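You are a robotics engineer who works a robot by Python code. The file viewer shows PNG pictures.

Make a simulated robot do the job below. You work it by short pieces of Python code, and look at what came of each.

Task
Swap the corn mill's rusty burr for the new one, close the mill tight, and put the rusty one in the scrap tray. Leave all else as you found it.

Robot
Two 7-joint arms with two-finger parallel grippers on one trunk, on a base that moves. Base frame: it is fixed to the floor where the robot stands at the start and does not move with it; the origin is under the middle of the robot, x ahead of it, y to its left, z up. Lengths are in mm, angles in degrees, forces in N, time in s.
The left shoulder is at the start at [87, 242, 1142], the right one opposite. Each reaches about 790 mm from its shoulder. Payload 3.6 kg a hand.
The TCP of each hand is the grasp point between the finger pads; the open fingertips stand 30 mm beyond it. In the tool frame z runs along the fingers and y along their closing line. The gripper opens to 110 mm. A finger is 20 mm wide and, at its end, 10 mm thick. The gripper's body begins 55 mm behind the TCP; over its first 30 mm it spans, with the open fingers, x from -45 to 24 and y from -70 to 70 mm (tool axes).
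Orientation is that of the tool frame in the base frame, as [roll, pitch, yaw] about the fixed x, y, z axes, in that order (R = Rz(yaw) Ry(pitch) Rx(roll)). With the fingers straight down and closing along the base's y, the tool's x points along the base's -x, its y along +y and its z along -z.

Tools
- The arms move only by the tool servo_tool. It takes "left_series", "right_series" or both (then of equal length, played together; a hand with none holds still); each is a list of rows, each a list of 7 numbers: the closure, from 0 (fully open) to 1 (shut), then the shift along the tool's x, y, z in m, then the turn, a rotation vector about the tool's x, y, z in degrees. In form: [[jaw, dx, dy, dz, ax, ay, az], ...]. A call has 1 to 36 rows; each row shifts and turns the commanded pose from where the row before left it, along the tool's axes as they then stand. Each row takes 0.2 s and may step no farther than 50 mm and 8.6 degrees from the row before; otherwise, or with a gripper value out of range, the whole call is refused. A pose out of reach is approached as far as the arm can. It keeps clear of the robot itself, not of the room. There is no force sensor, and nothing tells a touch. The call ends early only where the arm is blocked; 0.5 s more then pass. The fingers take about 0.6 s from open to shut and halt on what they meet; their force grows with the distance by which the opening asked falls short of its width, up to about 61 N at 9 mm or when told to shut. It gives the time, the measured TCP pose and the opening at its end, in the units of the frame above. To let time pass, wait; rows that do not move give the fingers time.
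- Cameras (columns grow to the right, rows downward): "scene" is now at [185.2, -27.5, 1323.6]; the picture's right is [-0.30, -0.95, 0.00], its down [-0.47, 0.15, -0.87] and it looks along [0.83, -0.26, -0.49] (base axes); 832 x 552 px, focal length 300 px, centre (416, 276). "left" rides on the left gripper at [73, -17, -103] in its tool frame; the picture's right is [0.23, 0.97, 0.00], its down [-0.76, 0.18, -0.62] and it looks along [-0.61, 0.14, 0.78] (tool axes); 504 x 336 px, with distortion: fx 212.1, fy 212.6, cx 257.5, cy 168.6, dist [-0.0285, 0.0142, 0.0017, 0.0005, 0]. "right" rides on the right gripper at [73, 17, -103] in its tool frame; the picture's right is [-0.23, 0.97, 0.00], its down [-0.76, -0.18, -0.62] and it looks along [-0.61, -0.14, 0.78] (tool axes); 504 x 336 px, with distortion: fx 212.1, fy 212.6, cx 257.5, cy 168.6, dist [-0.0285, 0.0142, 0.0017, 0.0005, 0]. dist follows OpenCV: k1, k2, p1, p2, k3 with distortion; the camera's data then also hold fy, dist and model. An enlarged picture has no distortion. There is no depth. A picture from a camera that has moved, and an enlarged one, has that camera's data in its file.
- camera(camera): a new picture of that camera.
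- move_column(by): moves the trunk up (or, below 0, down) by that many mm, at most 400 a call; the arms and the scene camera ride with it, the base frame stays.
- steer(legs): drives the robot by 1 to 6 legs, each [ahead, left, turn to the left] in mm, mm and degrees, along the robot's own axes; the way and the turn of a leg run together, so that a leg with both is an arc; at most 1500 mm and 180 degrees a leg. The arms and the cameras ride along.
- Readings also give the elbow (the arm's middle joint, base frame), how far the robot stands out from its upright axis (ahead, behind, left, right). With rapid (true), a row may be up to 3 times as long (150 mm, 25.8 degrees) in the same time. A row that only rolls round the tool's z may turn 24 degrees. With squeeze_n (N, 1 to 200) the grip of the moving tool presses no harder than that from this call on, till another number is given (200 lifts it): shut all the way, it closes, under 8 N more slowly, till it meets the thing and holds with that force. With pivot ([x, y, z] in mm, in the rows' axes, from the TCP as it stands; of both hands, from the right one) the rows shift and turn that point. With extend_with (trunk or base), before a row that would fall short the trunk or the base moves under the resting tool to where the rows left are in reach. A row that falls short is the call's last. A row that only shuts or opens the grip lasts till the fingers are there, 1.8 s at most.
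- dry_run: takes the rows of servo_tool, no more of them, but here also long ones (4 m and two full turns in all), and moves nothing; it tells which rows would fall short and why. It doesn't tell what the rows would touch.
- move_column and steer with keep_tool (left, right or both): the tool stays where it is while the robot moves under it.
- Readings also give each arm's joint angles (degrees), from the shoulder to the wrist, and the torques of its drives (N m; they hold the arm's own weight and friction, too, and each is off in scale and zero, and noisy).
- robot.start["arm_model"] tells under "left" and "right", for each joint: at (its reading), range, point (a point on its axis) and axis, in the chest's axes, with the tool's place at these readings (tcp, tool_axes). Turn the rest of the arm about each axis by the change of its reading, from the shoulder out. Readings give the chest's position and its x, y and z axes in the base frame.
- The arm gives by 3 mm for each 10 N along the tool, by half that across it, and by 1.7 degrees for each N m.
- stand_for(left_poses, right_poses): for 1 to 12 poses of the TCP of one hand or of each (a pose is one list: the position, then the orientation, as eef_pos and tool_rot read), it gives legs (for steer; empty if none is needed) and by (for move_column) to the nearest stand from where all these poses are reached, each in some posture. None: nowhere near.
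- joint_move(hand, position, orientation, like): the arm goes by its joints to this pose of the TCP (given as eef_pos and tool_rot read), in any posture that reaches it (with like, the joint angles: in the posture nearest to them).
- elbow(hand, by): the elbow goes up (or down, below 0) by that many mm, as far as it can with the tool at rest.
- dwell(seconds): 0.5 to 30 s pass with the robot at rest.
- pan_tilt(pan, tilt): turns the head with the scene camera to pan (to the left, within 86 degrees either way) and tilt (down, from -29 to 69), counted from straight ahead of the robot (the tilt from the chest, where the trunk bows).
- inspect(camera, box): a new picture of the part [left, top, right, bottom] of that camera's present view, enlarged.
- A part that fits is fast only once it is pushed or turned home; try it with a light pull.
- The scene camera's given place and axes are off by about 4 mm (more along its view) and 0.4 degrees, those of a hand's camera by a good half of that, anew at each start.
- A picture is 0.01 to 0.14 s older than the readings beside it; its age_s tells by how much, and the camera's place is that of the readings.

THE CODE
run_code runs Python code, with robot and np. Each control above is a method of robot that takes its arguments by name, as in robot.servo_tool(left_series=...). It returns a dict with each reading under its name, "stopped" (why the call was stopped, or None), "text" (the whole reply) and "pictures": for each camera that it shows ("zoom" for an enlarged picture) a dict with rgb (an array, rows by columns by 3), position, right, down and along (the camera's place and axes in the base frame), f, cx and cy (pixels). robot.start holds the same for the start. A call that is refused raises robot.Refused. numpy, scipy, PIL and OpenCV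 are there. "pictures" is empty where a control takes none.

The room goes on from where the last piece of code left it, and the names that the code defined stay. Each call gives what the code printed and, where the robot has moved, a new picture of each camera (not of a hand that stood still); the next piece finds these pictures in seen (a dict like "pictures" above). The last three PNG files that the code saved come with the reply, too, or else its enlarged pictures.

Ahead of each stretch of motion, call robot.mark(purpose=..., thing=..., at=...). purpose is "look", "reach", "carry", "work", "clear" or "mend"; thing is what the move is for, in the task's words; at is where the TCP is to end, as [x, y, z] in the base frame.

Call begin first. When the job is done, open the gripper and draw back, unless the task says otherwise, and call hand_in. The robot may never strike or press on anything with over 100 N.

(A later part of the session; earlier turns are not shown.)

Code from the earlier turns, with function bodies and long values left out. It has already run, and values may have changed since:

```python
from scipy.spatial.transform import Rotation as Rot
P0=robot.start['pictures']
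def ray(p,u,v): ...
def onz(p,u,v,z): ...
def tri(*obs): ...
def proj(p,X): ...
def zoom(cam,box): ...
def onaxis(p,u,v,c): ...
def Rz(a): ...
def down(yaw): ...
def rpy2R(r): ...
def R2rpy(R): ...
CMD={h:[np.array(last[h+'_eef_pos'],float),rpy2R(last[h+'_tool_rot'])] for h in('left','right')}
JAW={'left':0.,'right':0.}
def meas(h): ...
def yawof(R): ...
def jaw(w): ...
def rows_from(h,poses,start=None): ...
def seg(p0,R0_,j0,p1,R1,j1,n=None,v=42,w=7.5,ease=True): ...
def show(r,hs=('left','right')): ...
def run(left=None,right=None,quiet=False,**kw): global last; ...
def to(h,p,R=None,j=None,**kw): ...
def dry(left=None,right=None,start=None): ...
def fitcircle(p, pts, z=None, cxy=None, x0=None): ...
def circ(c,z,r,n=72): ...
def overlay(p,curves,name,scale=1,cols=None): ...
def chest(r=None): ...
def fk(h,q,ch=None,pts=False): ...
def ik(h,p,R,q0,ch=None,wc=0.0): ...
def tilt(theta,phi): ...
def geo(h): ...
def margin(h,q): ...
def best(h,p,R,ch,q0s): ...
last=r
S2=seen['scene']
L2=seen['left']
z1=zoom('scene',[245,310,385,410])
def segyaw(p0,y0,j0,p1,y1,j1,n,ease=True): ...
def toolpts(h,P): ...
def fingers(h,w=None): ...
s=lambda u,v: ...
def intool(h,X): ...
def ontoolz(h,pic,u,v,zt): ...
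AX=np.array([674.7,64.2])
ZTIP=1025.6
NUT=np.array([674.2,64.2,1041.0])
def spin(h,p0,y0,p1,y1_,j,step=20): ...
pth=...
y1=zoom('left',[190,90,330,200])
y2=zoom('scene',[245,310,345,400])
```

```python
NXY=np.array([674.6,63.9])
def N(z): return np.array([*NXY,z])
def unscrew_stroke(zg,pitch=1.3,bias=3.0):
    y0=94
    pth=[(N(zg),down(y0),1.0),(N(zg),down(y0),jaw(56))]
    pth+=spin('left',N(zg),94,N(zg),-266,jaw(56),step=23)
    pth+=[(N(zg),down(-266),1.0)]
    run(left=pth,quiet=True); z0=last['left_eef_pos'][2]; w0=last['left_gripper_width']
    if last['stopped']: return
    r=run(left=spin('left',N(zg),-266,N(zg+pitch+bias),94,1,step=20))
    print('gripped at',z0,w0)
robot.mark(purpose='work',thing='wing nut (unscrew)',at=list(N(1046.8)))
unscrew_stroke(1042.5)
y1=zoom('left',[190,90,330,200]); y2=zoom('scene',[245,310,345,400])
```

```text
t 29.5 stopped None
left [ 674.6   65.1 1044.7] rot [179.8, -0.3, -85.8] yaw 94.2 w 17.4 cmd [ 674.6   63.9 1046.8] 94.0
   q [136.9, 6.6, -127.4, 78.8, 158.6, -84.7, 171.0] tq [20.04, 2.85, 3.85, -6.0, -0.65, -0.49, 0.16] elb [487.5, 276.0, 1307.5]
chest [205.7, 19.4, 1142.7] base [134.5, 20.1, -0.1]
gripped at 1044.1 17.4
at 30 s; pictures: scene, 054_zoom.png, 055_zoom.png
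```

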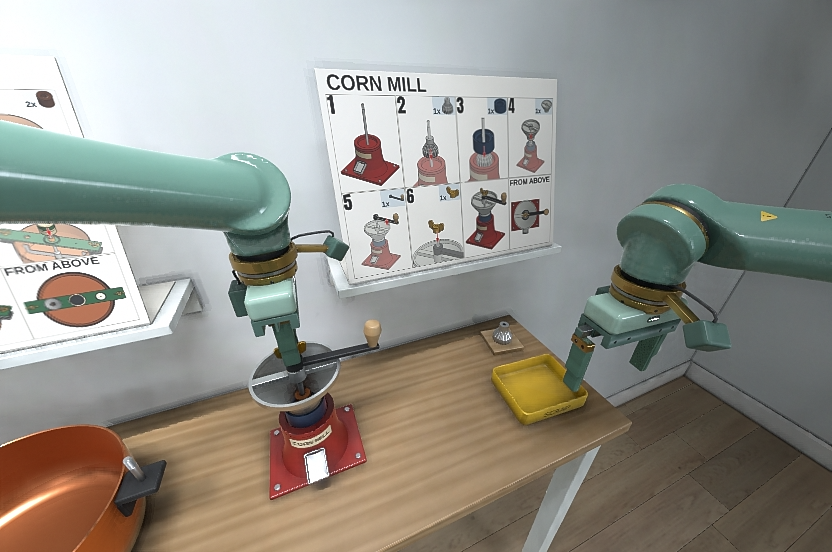

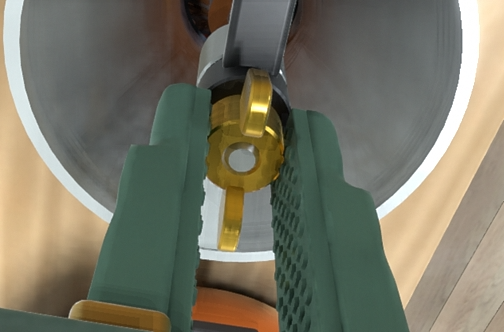

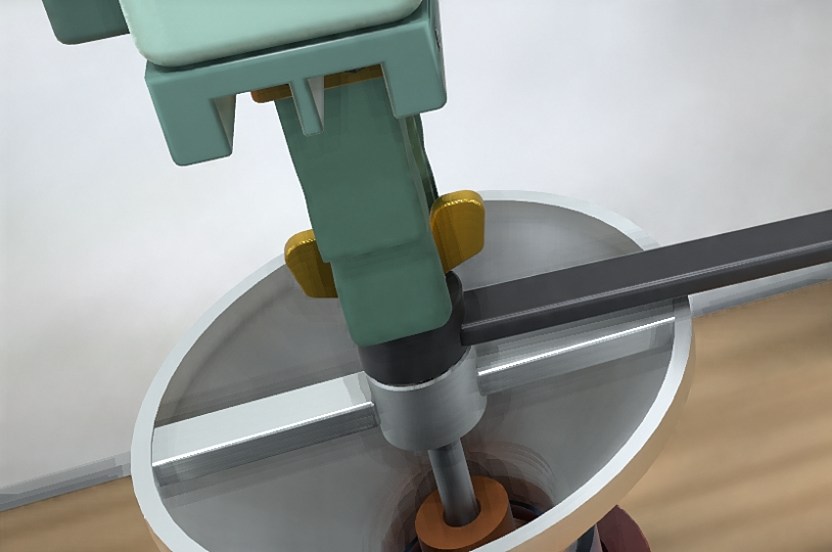

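```python
robot.mark(purpose='work',thing='wing nut (unscrew)',at=list(N(1048.3)))
unscrew_stroke(1043.0,bias=4)
y1=zoom('left',[190,90,330,200]); y2=zoom('scene',[245,310,345,400])
```

```text
t 38.6 stopped None
left [ 675.6   64.  1050.2] rot [179.7, 0.2, -85.9] yaw 94.1 w 17.2 cmd [ 674.6   63.9 1048.3] 94.0
   q [136.1, 6.7, -126.1, 78.0, 158.1, -86.6, 172.1] tq [16.6, 1.67, 3.44, -4.72, -0.34, -0.05, 0.12] elb [491.0, 271.6, 1306.4]
chest [203.3, 19.4, 1144.9] base [134.6, 20.1, -0.1]
gripped at 1043.3 17.3
at 39 s; pictures: scene, left, 059_zoom.png, 060_zoom.png
```

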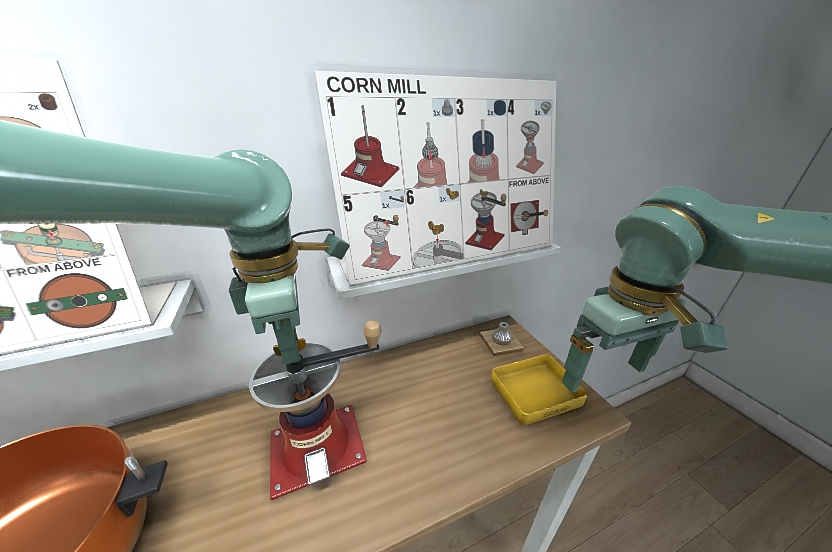

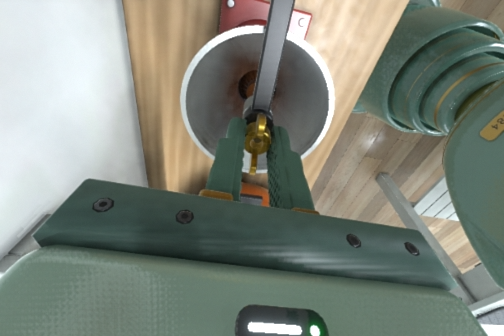

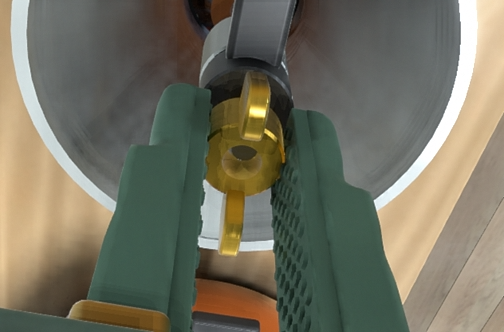

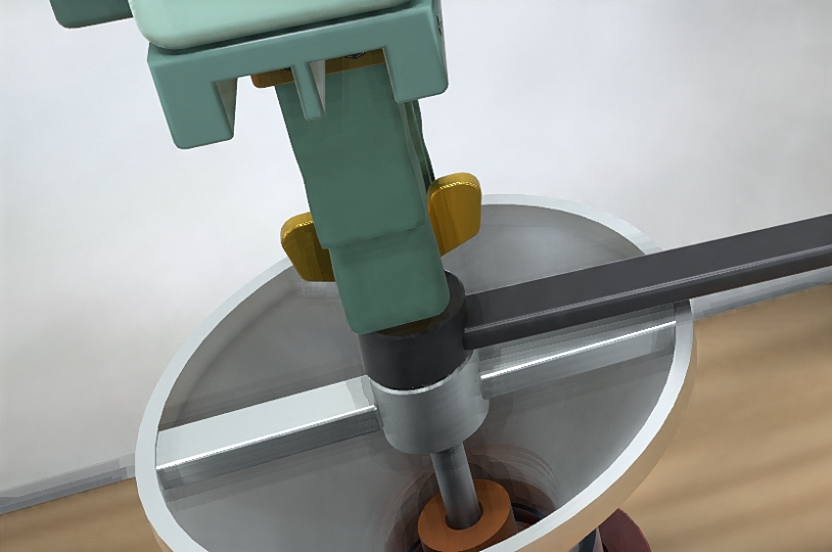

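```python
NUTZ=(y1,y2); S3=seen['scene']
zt=zoom('scene',[330,380,640,552])
print(fitcircle(y2,[(359,335),(366,372),(390,388),(430,385),(462,360)],cxy=AX,x0=[995,12]))
for uv in [(630,422),(500,487),(385,546),(510,316),(380,349),(200,402),(367,462),(352,405)]: print(uv,onz(S3,*uv,801))
print('pan handle',onz(S3,166,462,930),onz(S3,160,487,930), tri((S2,166,462),(L2,234,132)))
ze2=zoom('scene',[472,312,532,362])
```

```text
(array([997.3,  14.3]), np.float64(1.30192590311532))
(630, 422) [ 544.3 -505.9  801. ]
(500, 487) [ 519.9 -209.5  801. ]
(385, 546) [502.7 -20.6 801. ]
(510, 316) [ 904.3 -475.3  801. ]
(380, 349) [883.2 -91.  801. ]
(200, 402) [841.5 289.6 801. ]
(367, 462) [621.1 -15.4 801. ]
(352, 405) [741.4  -4.9 801. ]
pan handle [623.8 230.5 930. ] [592.1 225.9 930. ] (array([646.6, 246.6, 903.4]), [2.0, 2.0])
at 39 s; pictures: 062_zoom.png, 063_zoom.png
```

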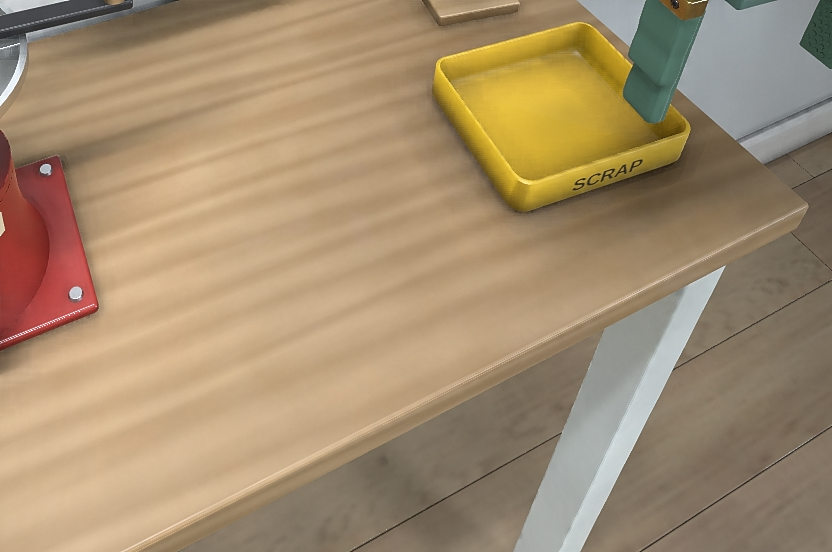

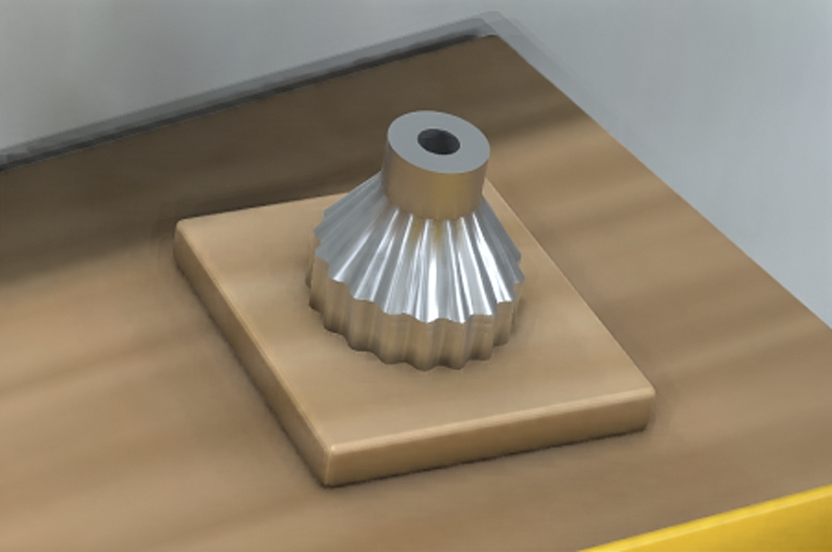

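```python
ZT=801.
def boxpts(x,y,z,st=10):
    g=[np.linspace(a,b,max(2,int(abs(b-a)/st)+1)) for a,b in(x,y,z)]
    G=np.stack(np.meshgrid(*g,indexing='ij'),-1); m=np.zeros(G.shape[:3],bool)
    m[[0,-1]]=True;m[:,[0,-1]]=True;m[:,:,[0,-1]]=True
    return G[m]
def cylpts(r,z0,z1,c=(0,0)):
    return np.concatenate([circ(c,z,r,24) for z in np.linspace(z0,z1,int(abs(z1-z0)/15)+2)])
def handpts(h,w):
    s=1 if h=='right' else -1; a=w/2
    F=[boxpts((-10,10),(k*a,k*(a+11)),(10,30),5) for k in(1,-1)]+[boxpts((-11,11),(k*a,k*(a+17)),(-55,10),8) for k in(1,-1)]
    B=[boxpts((-45,24),(-70,70),(-85,-55)),boxpts((-65,35),(-65,65),(-120,-85)),cylpts(58,-240,-120),boxpts((55,105),(s*17-22,s*17+22),(-140,-90))]
    return np.concatenate(F),np.concatenate(B)
def sdbox(P,lo,hi):
    lo=np.array(lo);hi=np.array(hi);q=np.maximum(lo-P,P-hi); return np.linalg.norm(np.maximum(q,0),axis=1)+np.minimum(q.max(1),0)
def sdcyl(P,c,r,z0,z1):
    q=np.stack([np.linalg.norm(P[:,:2]-np.array(c)[:2],axis=1)-r,np.maximum(z0-P[:,2],P[:,2]-z1)],1); return np.linalg.norm(np.maximum(q,0),axis=1)+np.minimum(q.max(1),0)
OBJ={'table':lambda P:sdbox(P,(500,-505,770),(900,900,ZT)),'ledge':lambda P:sdbox(P,(772,-480,1035),(900,0,1065)),'poster':lambda P:sdbox(P,(785,-470,1060),(900,-10,1400)),
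 'ledge2':lambda P:sdbox(P,(728,205,1035),(900,800,1400)),'tray':lambda P:sdbox(P,(596,-452,ZT),(722,-297,836)),'body':lambda P:sdcyl(P,AX,42,ZT,899.5),'plate':lambda P:sdbox(P,(590,-15,ZT),(742,142,815)),
 'shaft':lambda P:sdcyl(P,AX,4,890,ZTIP),'pan':lambda P:sdbox(P,(480,220,ZT),(820,700,950)),'wall':lambda P:875-P[:,0],
 'hopper':lambda P:sdcyl(P,AX,62,980,989),'knob':lambda P:sdcyl(P,(683,-48),13,1000,1058)}
def clear(h,poses,skip=(),extra=None):
    out={}
    for k,(p,R,j) in enumerate(poses):
        F,B=handpts(h,110*(1-j) if j<1 else 20)
        for nm,Pt in (('F',F),('B',B))+((('X',extra),) if extra is not None else ()):
            W=Pt@R.T+p
            for n,f in OBJ.items():
                if n in skip: continue
                d=f(W).min()
                if d<out.get(nm+n,(35,))[0]: out[nm+n]=(round(float(d),1),k)
    print(h,'clearance<35:',out)
def spline(h,wps,n=None,v=40,w=7.5,start=None):
    # smooth path through waypoints [(p,R,j)], PCHIP in position and rotation vector
    from scipy.interpolate import PchipInterpolator as PI
    W=[start or (CMD[h][0],CMD[h][1],JAW[h])]+[(np.array(p,float),R,j) for p,R,j in wps]
    Rm=W[len(W)//2][1]
    rv=np.array([Rot.from_matrix(Rm.T@R).as_rotvec() for p,R,j in W]); P=np.array([p for p,R,j in W]); J=np.array([j for p,R,j in W])
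    d=[max(np.linalg.norm(P[i+1]-P[i])/v,np.degrees(Rot.from_matrix(W[i][1].T@W[i+1][1]).magnitude())/w,0.3) for i in range(len(W)-1)]
    t=np.r_[0,np.cumsum(d)]; f=PI(t,np.c_[P,rv,J])
    n0=n or int(np.ceil(t[-1]*1.15))
    for n in range(n0,80):
        s=np.arange(1,n+1)/n; s=0.55*s+0.45*(3*s*s-2*s**3); X=f(s*t[-1])
        out=[(x[:3],Rm@Rot.from_rotvec(x[3:6]).as_matrix(),float(np.clip(x[6],0,1))) for x in X]
        rows=np.array(rows_from(h,out,W[0][:2]))
        if np.linalg.norm(rows[:,1:4],axis=1).max()<0.0485 and np.linalg.norm(rows[:,4:],axis=1).max()<8.4: return out
CR_Y=-86
lp=to('left',N(1085),n=3); lp+=spline('left',[([590,215,1115],down(45),1),([560,270,1120],down(30),1)],start=lp[-1])
rp=spline('right',[([590,-150,1100],down(-45),jaw(70)),([674.7,64.2,1072],down(CR_Y),jaw(45))],n=20)
print(len(lp),len(rp)); clear('left',lp); clear('right',rp)
lp+= [lp[-1]]*(len(rp)-len(lp))
print('hand gap',[round(float(np.linalg.norm(a[0]-b[0]))) for a,b in zip(lp,rp)])
d=dry(left=lp,right=rp)
```

```text
13 20
left clearance<35: {'Fshaft': (6.8, 0), 'Bledge2': (27.2, 7)}
right clearance<35: {'Fknob': (10.3, 13), 'Fshaft': (24.2, 18)}
hand gap [432, 418, 401, 390, 381, 374, 369, 366, 365, 363, 361, 358, 352, 330, 309, 290, 274, 260, 249, 240]
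every row is in reach
at 39 s; pictures: scene
```

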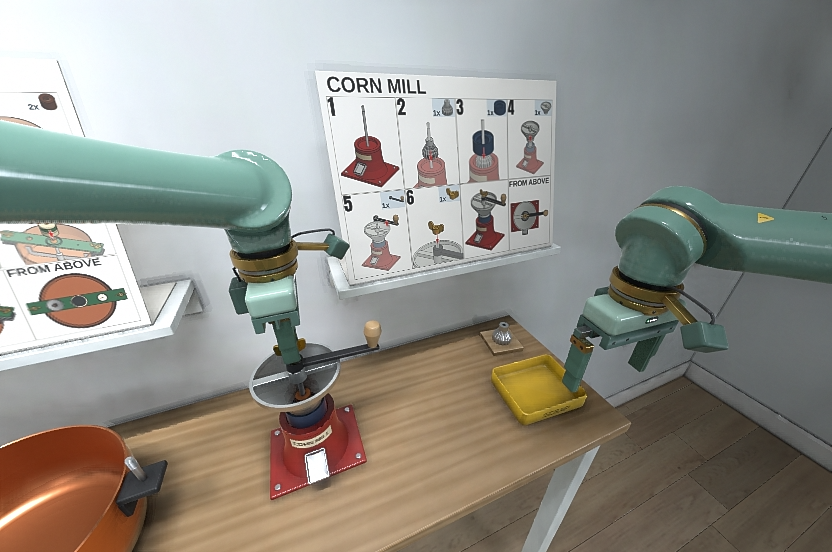

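```python
LPARK=[550,280,1120]
lp=to('left',N(1085),n=4); lp+=spline('left',[([585,180,1112],down(55),1),(LPARK,down(30),1)],start=lp[-1])
rp=spline('right',[([570,-170,1105],down(-42),jaw(75)),([645,5,1108],down(-76),jaw(52)),([674.7,64.2,1072],down(CR_Y),jaw(45))],n=20)
print(len(lp),len(rp)); clear('left',lp); clear('right',rp)
d=robot.dry_run(left_series=rows_from('left',lp+[lp[-1]]*(len(rp)-len(lp))),right_series=rows_from('right',rp)); print(d['text'])
if 'every row' in d['text']:
    robot.mark(purpose='reach',thing='crank (while the left hand holds the wing nut aside)',at=[674.7,64.2,1072])
    r=run(left=lp,right=rp)
    y1=zoom('right',[180,60,340,170]); y2=zoom('scene',[245,300,345,400])
    overlay(y1,fingers('right')+[circ(AX,1009.4,11.6),circ(AX,ZTIP,2.7),circ(AX,988,62)],'o1.png',2)
    overlay(y2,fingers('right')+[circ(AX,1009.4,11.6),circ(AX,ZTIP,2.7),circ(AX,988,62)],'o2.png',1)
```

```text
14 20
left clearance<35: {'Fshaft': (5.9, 0)}
right clearance<35: {'Fknob': (22.3, 13), 'Fshaft': (24.7, 19)}
every row is in reach
t 43.3 stopped None
left [ 551.7  281.4 1118.2] rot [179.7, -0.3, -150.2] yaw 29.8 w 0.1 cmd [ 550.  280. 1120.] 30.0
   q [149.0, 54.9, -115.7, 115.6, 157.6, -113.7, 122.7] tq [10.46, -4.22, 4.92, -2.79, 0.05, -0.05, 0.05] elb [366.5, 502.0, 1280.3]
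right [ 673.6   66.3 1071.4] rot [180.0, 0.2, 94.0] yaw -86.0 w 45.0 cmd [ 674.7   64.2 1072. ] -86.0
   q [124.8, -4.1, -105.5, 60.4, -94.9, 106.7, -67.4] tq [16.8, 3.56, 5.31, -3.5, 0.07, 0.07, -0.01] elb [506.5, -173.0, 1257.7]
chest [204.3, 19.6, 1144.4] base [134.5, 20.1, -0.1]
at 43 s; pictures: scene, right, left, o1.png, o2.png
```

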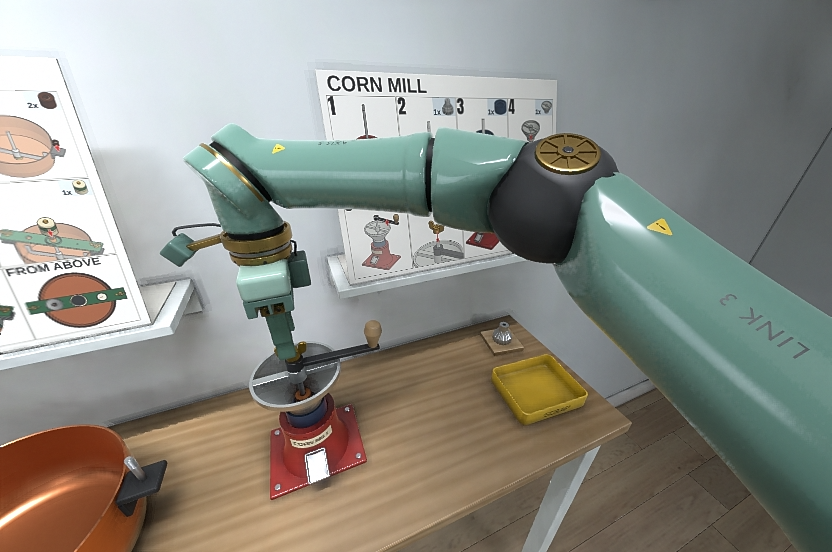

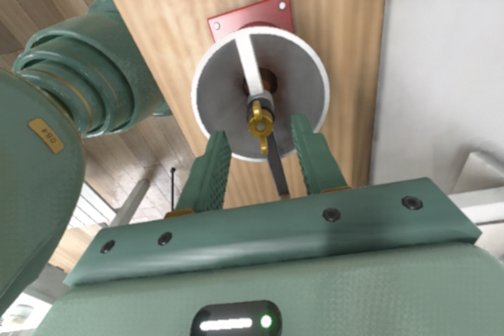

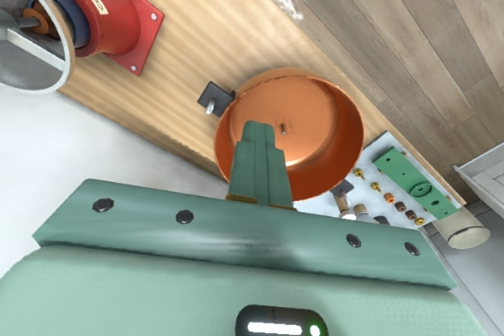

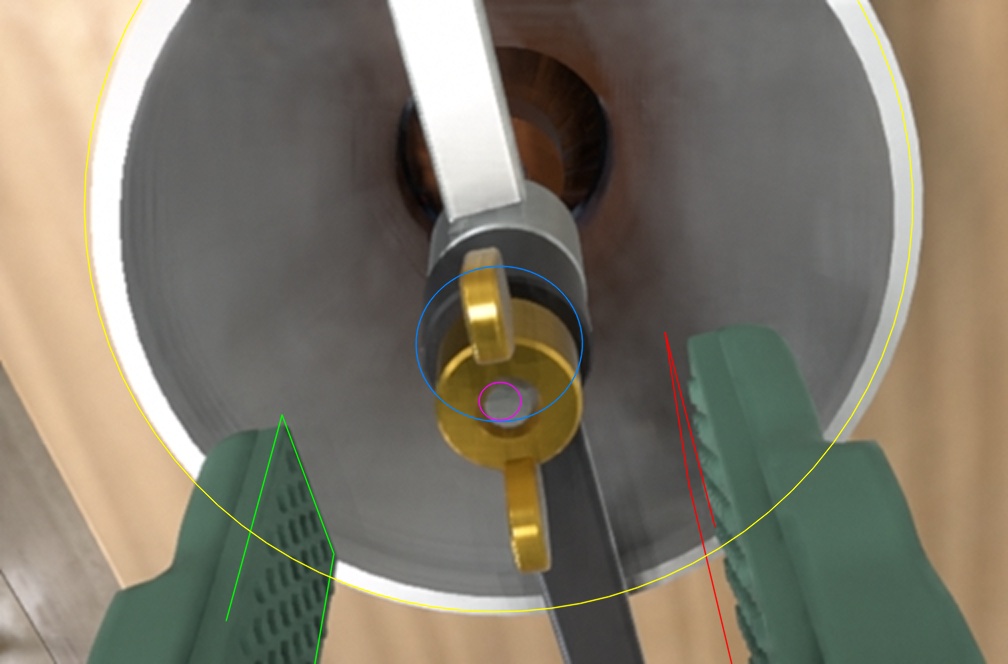

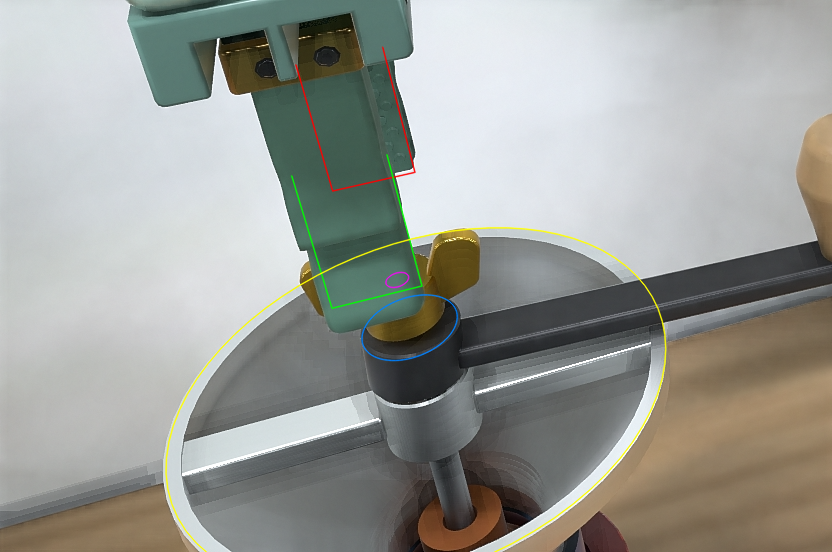

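```python
print([repr(x[2]) for x in lp])
for x in rows_from('left',lp,(N(1048.3),down(94))): print(np.round(np.array(x)*[1,1000,1000,1000,1,1,1],2))
print(last['text'])
s=lambda u,v:((u+.5)/2-.5,(v+.5)/2-.5)
pts=[s(*a) for a in [(436,400),(450,440),(480,463),(550,460),(575,432),(582,400),(565,360),(530,340)]]
for zz in (1022,1024,1026,1028,1030): print(zz,fitcircle(y1,pts,z=zz))
print('wing',tri((y1,*s(527,548)),(y2,455,234)))
y3=zoom('right',[235,95,290,160]); y4=zoom('scene',[268,335,322,375])
```

```text
['1.0', '1.0', '1.0', '1.0', '1.0', '1.0', '1.0', '1.0', '1.0', '1.0', '1.0', '1.0', '1.0', '1.0']
[ 1.   0.   0.  -7.3  0.   0.   0. ]
[  1.    0.    0.  -11.1   0.    0.    0. ]
[  1.    0.    0.  -11.1   0.    0.    0. ]
[ 1.   0.   0.  -7.3  0.   0.   0. ]
[  1.  -11.4  11.3  -3.9   0.    0.    4.3]
[  1.  -14.9  15.2  -4.8   0.    0.    5.7]
[  1.  -17.2  18.7  -5.2   0.    0.    6.8]
[  1.  -18.3  21.5  -5.1   0.    0.    7.4]
[  1.  -18.1  23.7  -4.6   0.    0.    7.8]
[  1.  -16.7  24.8  -3.7   0.    0.    7.8]
[  1.  -15.2  25.7  -3.    0.    0.    7.4]
[  1.  -13.   25.5  -2.3   0.    0.    6.8]
[  1.  -10.   23.1  -1.5   0.    0.    5.7]
[ 1.  -6.6 18.3 -0.9  0.   0.   4.3]
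t: 43.3
left_eef_pos: [551.7, 281.4, 1118.2]
left_tool_rot: [179.7, -0.3, -150.2]
left_gripper_width: 0.1
left_joint angles: [149.0, 54.9, -115.7, 115.6, 157.6, -113.7, 122.7]
left_joint torques: [10.46, -4.22, 4.92, -2.79, 0.05, -0.05, 0.05]
left_elbow: [366.5, 502.0, 1280.3]
right_eef_pos: [673.6, 66.3, 1071.4]
right_tool_rot: [180.0, 0.2, 94.0]
right_gripper_width: 45.0
right_joint angles: [124.8, -4.1, -105.5, 60.4, -94.9, 106.7, -67.4]
right_joint torques: [16.8, 3.56, 5.31, -3.5, 0.07, 0.07, -0.01]
right_elbow: [506.5, -173.0, 1257.7]
left joints allow a turn about the tool's z of: [310.0, -70.0]
right joints allow a turn about the tool's z of: [240.0, -100.0]
trunk travel left (down, up): [-257.0, 506.0]
robot x, y, heading: [134.5, 20.1, -0.1]
stands out: [596.0, 300.0, 555.0, 299.0]
chest position: [204.3, 19.6, 1144.4]
chest axes: [[0.9818, -0.0002, -0.1897], [0.0002, 1.0, -0.0001], [0.1897, 0.0, 0.9818]]
head pan, tilt: [-17.5, 29.2]
1022 (array([675.7,  61.4,   9.7]), np.float64(0.23953241554723093))
1024 (array([675.8,  62.5,   9.6]), np.float64(0.23638688163993038))
1026 (array([675.9,  63.5,   9.4]), np.float64(0.23324134759685933))
1028 (array([676.1,  64.5,   9.3]), np.float64(0.23009581373803734))
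1030 (array([676.2,  65.6,   9.2]), np.float64(0.2269502796767906))
wing (array([ 675.6,   48.2, 1035.9]), [0.3, 0.3])
at 43 s; pictures: 071_zoom.png, 072_zoom.png
```

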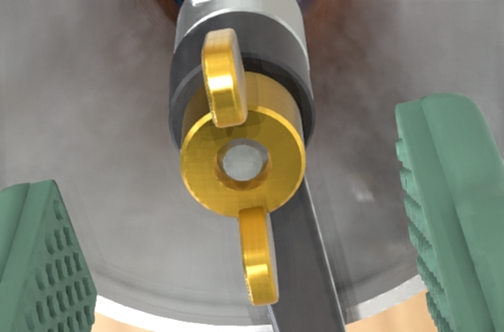

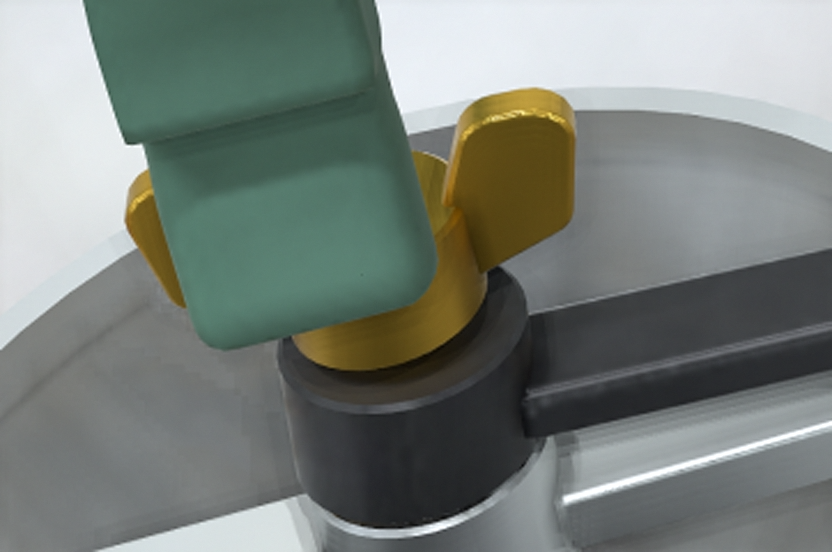

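```python
cs=[ontoolz('right',y1,*s(*uv),30) for uv in [(278,428),(335,556),(689,337)]]
print(cs)
pm,Rm=meas('right')
c,_=fitcircle(y1,pts,z=1026.3); print('nut in tool',intool('right',[c[0],c[1],1026.3]))
print('scene far finger corner',ontoolz('right',y2,414,167,30))
print('tip', tri((y3,243,159),(z1,286,225)))
print('wings',onz(y3,222,85,1036),onz(y3,261,283,1036))
print(fitcircle(y4,[(292,338),(312,363),(360,371),(420,355),(470,320),(487,285)],cxy=AX,x0=[1013,9]),fitcircle(y4,[(277,355),(300,397),(360,412),(440,397),(500,355),(526,305)],cxy=AX,x0=[1010,11]))
```

```text
[array([  8.4, -23.5,  30. ]), array([-10.4, -22.4,  30. ]), array([ 8.8, 25.1, 30. ])]
nut in tool [-2.6  2.2 45.1]
scene far finger corner [-10.   24.7  30. ]
tip (array([ 675.7,   64.1, 1025.1]), [0.4, 0.4])
wings [ 675.4   80.7 1036. ] [ 676.2   48.  1036. ]
(array([1014. ,    9.7]), np.float64(0.306382336967399)) (array([1010.,   12.]), np.float64(0.5983430844614794))
at 43 s; pictures: none, as the robot has not moved
```

```python
RXY=np.array([676.0,62.8])
def A(z): return np.array([*RXY,z])
robot.mark(purpose='mend',thing='wing nut (grip again after it slipped from the left fingers)',at=list(A(1045)))
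pth=[(A(1070),down(-90),jaw(58))]
pth+=segyaw(A(1070),-90,jaw(58),A(1045),-266,jaw(56),10)
pth+=[(A(1045),down(-266),1.0)]
d=robot.dry_run(right_series=rows_from('right',pth)); print(d['text'])
if 'every row' in d['text']:
    r=run(right=pth,squeeze_n=35)
    y1=zoom('right',[190,90,330,200]); y2=zoom('scene',[245,310,345,400])
```

```text
every row is in reach
Traceback (most recent call last):
  File "code32", line 10, in <module>
    r=run(right=pth,squeeze_n=35)
  File "code5", line 43, in run
    r=robot.servo_tool(**a,**kw); last=r
Refused: row 3 steps farther than a row can; nothing moved
at 43 s; pictures: scene
```

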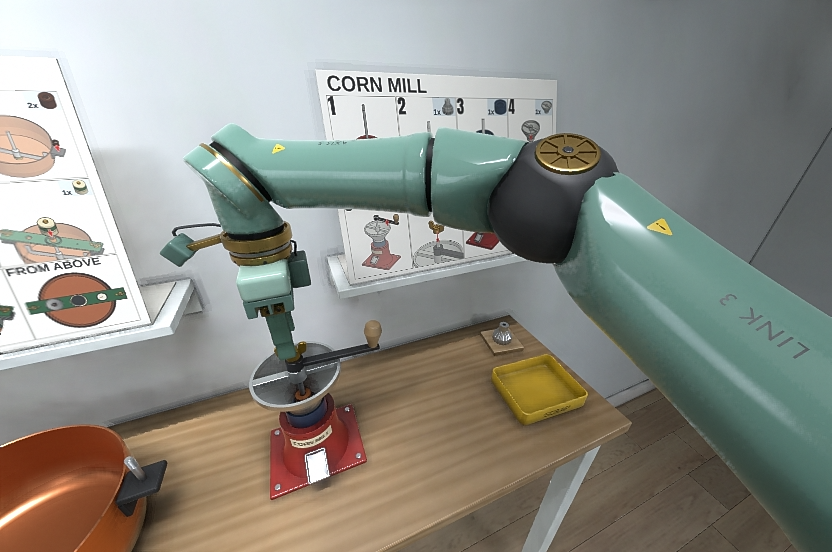

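```python
pth=[(A(1064),down(-92),jaw(58))]
pth+=segyaw(A(1064),-92,jaw(58),A(1045),-266,jaw(58),10,ease=False)
pth+=[(A(1045),down(-266),1.0)]
r=run(right=pth,squeeze_n=35)
y1=zoom('right',[190,90,330,200]); y2=zoom('scene',[245,310,345,400])
```

```text
t 47.9 stopped None
right [ 674.5   64.  1043.8] rot [179.8, 0.0, -86.1] yaw 93.9 w 17.8 cmd [ 676.    62.8 1045. ] 94.0
   q [119.6, -2.6, -101.8, 62.6, -101.5, 106.8, 114.9] tq [18.17, 3.4, 5.93, -3.85, -0.59, -0.62, 0.03] elb [520.0, -177.9, 1235.6]
chest [204.3, 20.1, 1143.3] base [134.4, 20.1, -0.1]
at 48 s; pictures: scene, right, 077_zoom.png, 078_zoom.png
```

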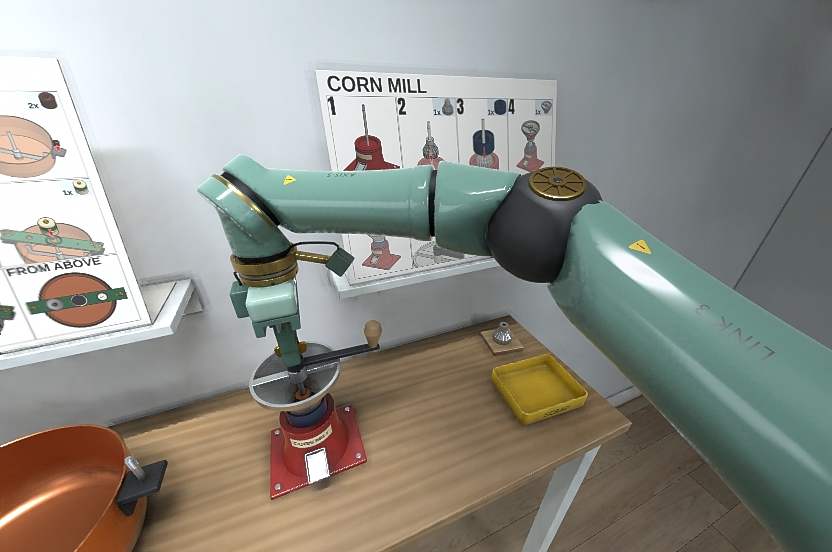

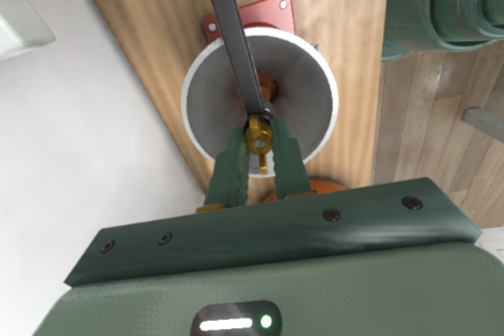

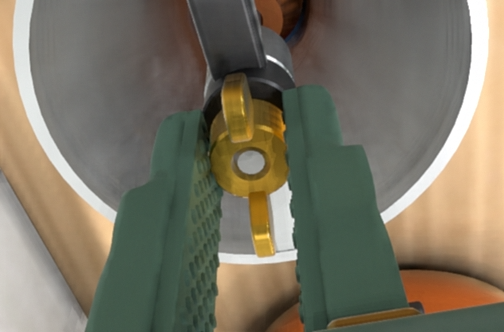

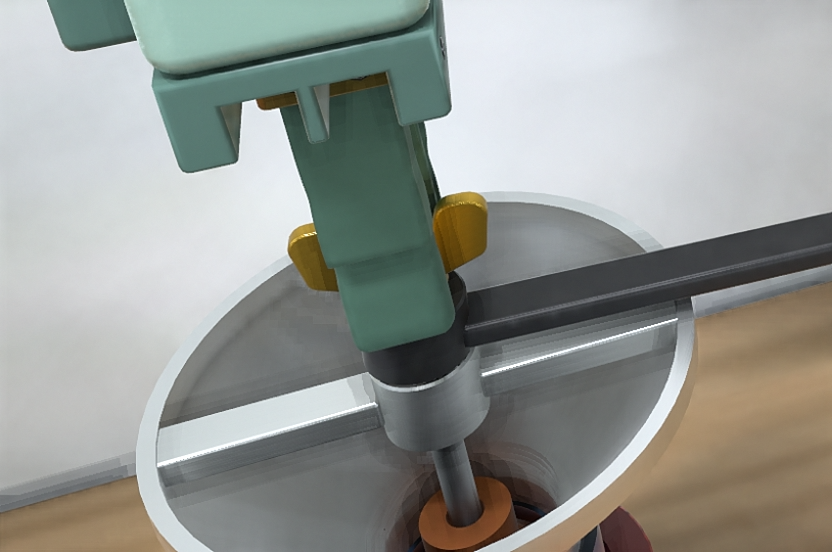

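```python
NR0=(y1,y2)
robot.mark(purpose='work',thing='wing nut (unscrew)',at=list(A(1051)))
pth=segyaw(A(1045),-266,1,A(1051),-146,1,8,ease=False)
r=run(right=pth)
y1=zoom('right',[190,90,330,200]); y2=zoom('scene',[245,310,345,400])
```

```text
t 49.9 stopped None
right [ 673.9   64.1 1051.4] rot [179.9, 0.2, 34.0] yaw -146.0 w 17.6 cmd [ 676.    62.8 1051. ] -146.0
   q [122.5, -3.4, -105.7, 61.7, -95.8, 104.6, -5.8] tq [17.77, 5.18, 5.45, -3.95, -0.7, -0.67, 0.01] elb [514.7, -174.3, 1247.8]
chest [204.2, 20.4, 1143.4] base [134.5, 20.1, -0.1]
at 50 s; pictures: scene, right, 081_zoom.png, 082_zoom.png
```

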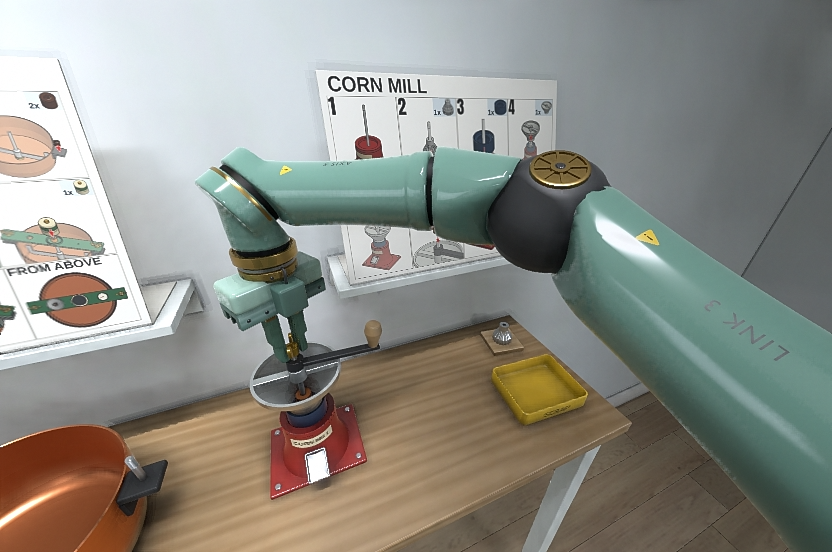

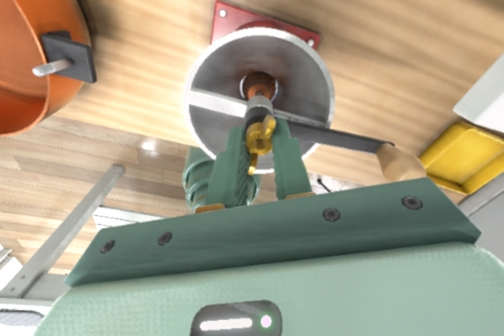

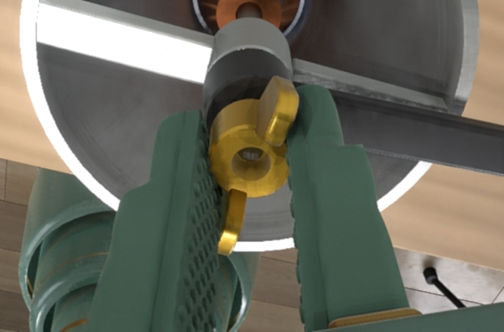

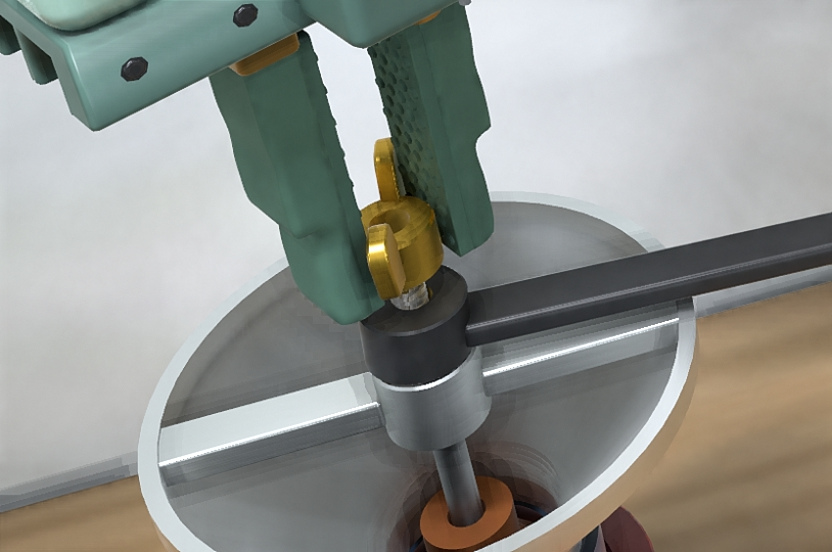

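```python
robot.mark(purpose='work',thing='wing nut (lift off the shaft)',at=list(A(1062)))
pth=segyaw(A(1051),-146,1,A(1062),-86,1,7,ease=False)
r=run(right=pth)
y1=zoom('right',[190,90,330,200]); y2=zoom('scene',[245,310,345,400])
```

```text
t 52.0 stopped None
right [ 677.3   62.6 1062.1] rot [-180.0, 0.0, 94.1] yaw -85.9 w 17.3 cmd [ 676.    62.8 1062. ] -86.0
   q [124.3, -3.5, -106.6, 61.2, -93.9, 104.7, -66.7] tq [17.47, 3.41, 5.68, -3.49, 0.01, 0.03, 0.06] elb [509.8, -178.0, 1253.9]
chest [204.1, 19.0, 1143.3] base [134.5, 20.1, -0.1]
at 52 s; pictures: scene, right, 085_zoom.png, 086_zoom.png
```

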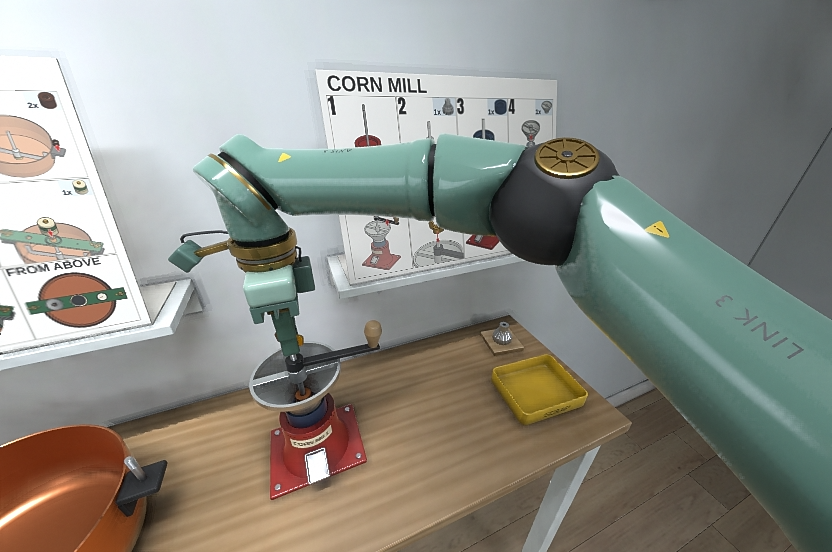

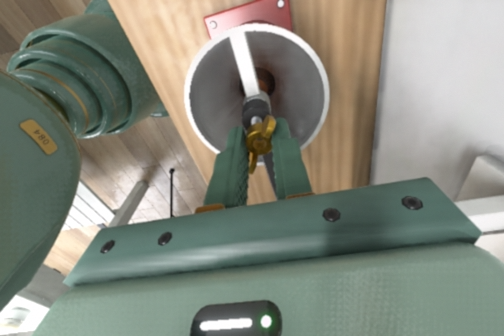

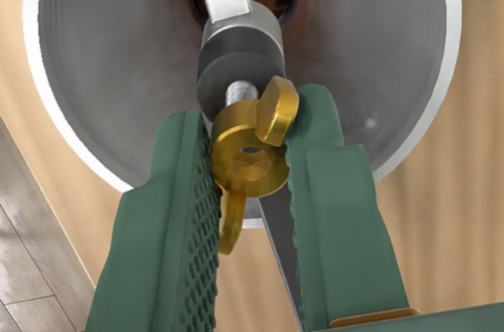

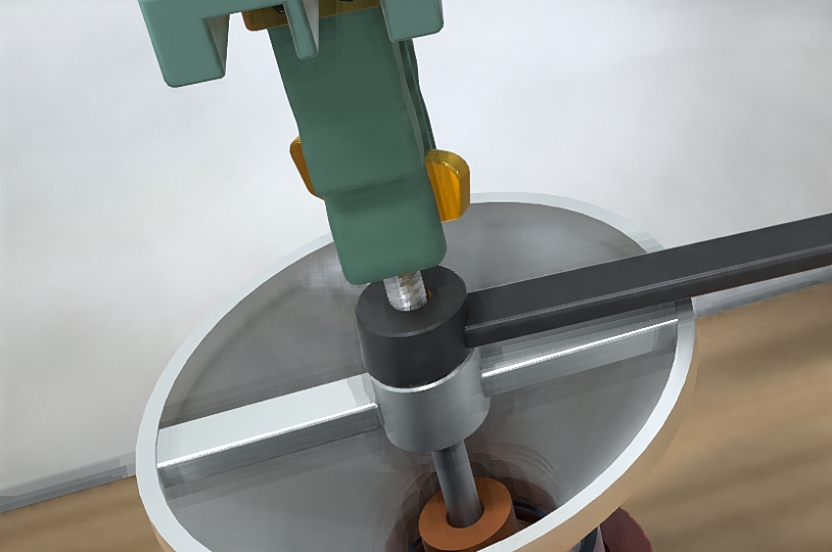

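```python
NUTSPOT=np.array([560.,-55.])
rp=spline('right',[([660,50,1076],down(-86),1),([580,-35,1030],down(-86),1),([*NUTSPOT,900],down(-86),1),([*NUTSPOT,838],down(-86),1)],n=16)
CMD['left'][0]=CMD['left'][0]+np.array([0.,0,0])
lp=spline('left',[([625,150,1110],down(-40),jaw(35)),([674.2,63.9,1068],down(-86),jaw(45))],n=16)
n=max(len(lp),len(rp)); print(len(lp),len(rp))
lp=[(CMD['left'][0],CMD['left'][1],1.0)]*2+lp
rp+= [rp[-1]]*(len(lp)-len(rp))
clear('right',rp); clear('left',lp)
from scipy.spatial import cKDTree
def handgap(lp,rp):
    g=[]
    for a,b in zip(lp,rp):
        Pa=np.concatenate(handpts('left',40))@a[1].T+a[0]; Pb=np.concatenate(handpts('right',40))@b[1].T+b[0]
        g.append(round(float(cKDTree(Pa).query(Pb)[0].min())))
    print('gap',g)
handgap(lp,rp)
d=robot.dry_run(left_series=rows_from('left',lp),right_series=rows_from('right',rp)); print(d['text'])
```

```text
17 16
right clearance<35: {'Fshaft': (16.4, 0), 'Bknob': (27.6, 7), 'Bhopper': (21.9, 12), 'Ftable': (7.0, 15), 'Fplate': (30.2, 18)}
left clearance<35: {'Bledge2': (29.6, 10), 'Fshaft': (21.8, 18)}
gap [86, 89, 84, 82, 83, 85, 82, 72, 71, 81, 79, 76, 71, 70, 72, 73, 65, 58, 53]
every row is in reach
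at 52 s; pictures: scene
```

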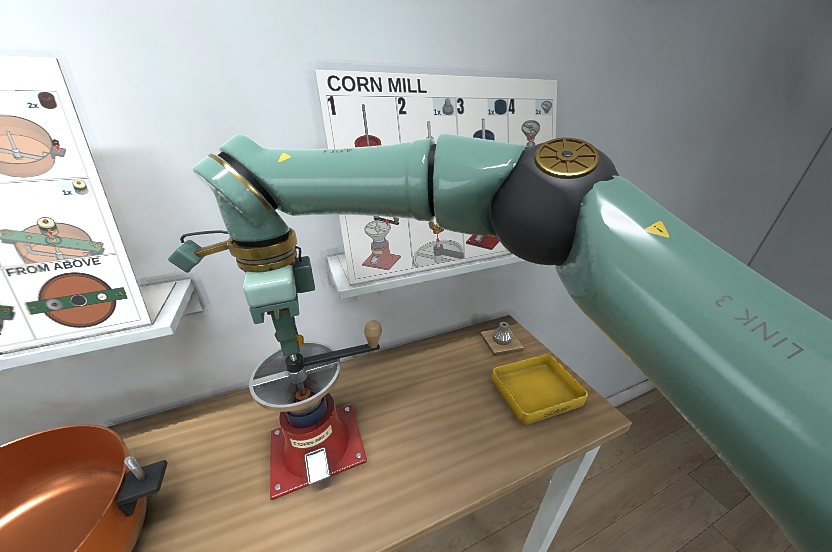

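```python
NUTSPOT=np.array([560.,-75.])
rp=spline('right',[([660,48,1076],down(-86),1),([578,-45,1030],down(-86),1),([*NUTSPOT,900],down(-86),1),([*NUTSPOT,838],down(-86),1)],n=17)
rp+= [rp[-1]]*(len(lp)-len(rp))
clear('right',rp); handgap(lp,rp)
robot.mark(purpose='carry',thing='wing nut (to the table, while the left hand reaches for the crank)',at=[*NUTSPOT,831])
r=run(left=lp,right=rp)
y1=zoom('right',[190,70,330,180]); y2=zoom('left',[180,70,330,170])
overlay(y2,fingers('left')+[circ(AX,1009.8,11.8),circ(AX,ZTIP,2.7),circ(AX,988,62)],'o1.png',2)
```

```text
right clearance<35: {'Fshaft': (15.7, 0), 'Bknob': (29.3, 8), 'Bhopper': (27.0, 15), 'Ftable': (7.0, 16)}
gap [87, 90, 85, 83, 83, 85, 84, 77, 71, 74, 85, 87, 82, 76, 74, 74, 75, 68, 62]
t 56.7 stopped None
left [ 675.1   63.3 1068.9] rot [-179.8, -0.2, 94.1] yaw -85.9 w 44.0 cmd [ 674.2   63.9 1068. ] -86.0
   q [111.4, 13.3, -83.3, 76.4, 142.9, -126.8, 23.5] tq [17.07, -0.47, 6.07, -0.59, -0.05, -0.01, 0.06] elb [529.2, 306.1, 1200.5]
right [558.9 -74.5 837.8] rot [-180.0, 0.0, 94.0] yaw -86.0 w 17.3 cmd [560. -75. 838.] -86.0
   q [105.3, 25.6, -116.7, 112.3, -117.9, 77.4, -28.8] tq [15.12, 0.59, 6.63, -0.38, 0.02, -0.01, 0.06] elb [517.1, -333.6, 1151.2]
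chest [204.1, 18.9, 1143.3] base [134.5, 20.1, -0.1]
at 57 s; pictures: scene, right, left, o1.png
```

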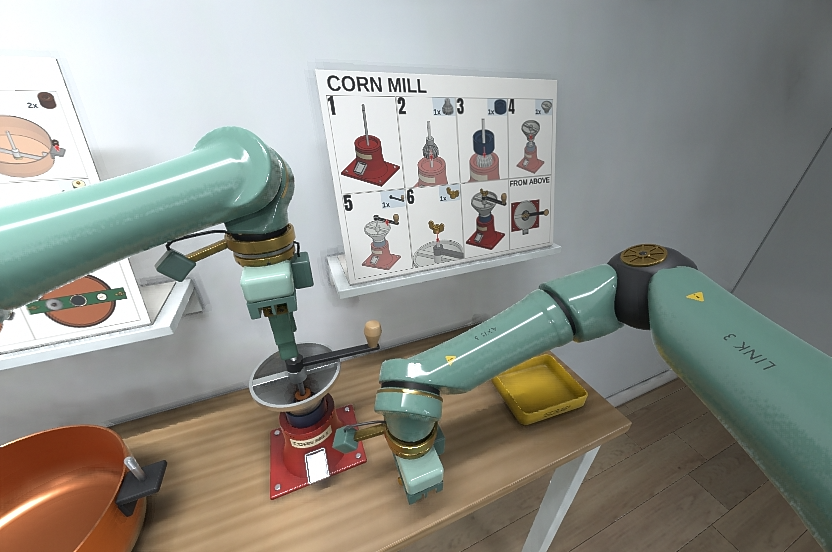

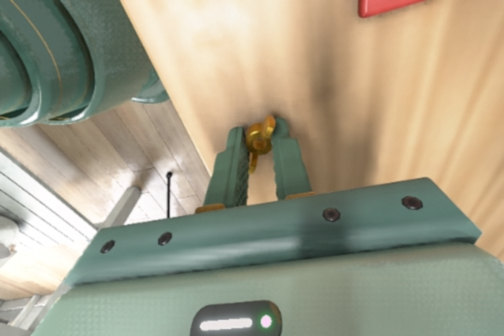

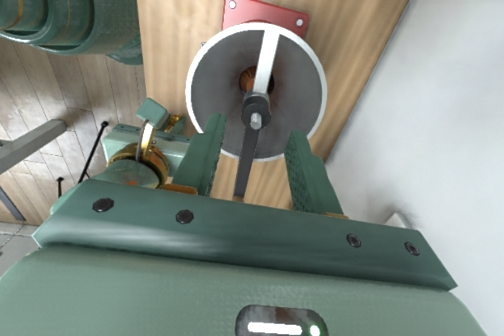

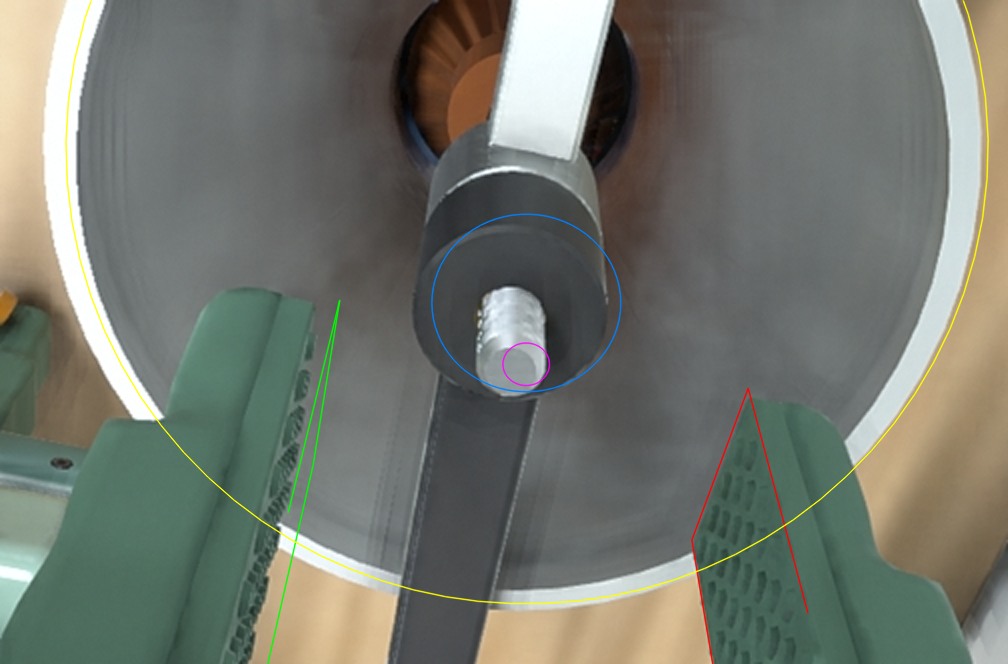

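```python
def camtool(h,pic,r):
    p=np.array(r[h+'_eef_pos']);R=rpy2R(r[h+'_tool_rot'])
    return R.T@(np.array(pic['position'])-p),np.stack([R.T@np.array(pic[k]) for k in('right','down','along')])
np.set_printoptions(precision=3)
for h,pic in(('left',y2),('right',y1)):
    a=camtool(h,P0[h],robot.start); b=camtool(h,pic,last); print(h,a[0],b[0]); print(a[1].ravel()); print(b[1].ravel())
np.set_printoptions(precision=1)
print([ontoolz('left',y2,*s(*uv),30) for uv in [(312,302),(752,400),(692,541)]], last['left_gripper_width'])
```

```text
left [  74.   -18.5 -103.1] [  73.376  -17.488 -104.284]
[ 0.227  0.974  0.001 -0.763  0.179 -0.621 -0.605  0.14   0.783]
[ 0.227  0.974  0.001 -0.761  0.178 -0.624 -0.608  0.141  0.782]
right [  72.469   17.81  -105.069] [  73.639   17.78  -103.7  ]
[-0.23   0.973  0.002 -0.761 -0.179 -0.623 -0.606 -0.145  0.782]
[-0.227  0.974 -0.002 -0.761 -0.179 -0.623 -0.607 -0.141  0.782]
[array([  9.1, -24.7,  30. ]), array([ 8.7, 22.9, 30. ]), array([-10.2,  22.1,  30. ])] 44.0
at 57 s; pictures: none, as the robot has not moved
```

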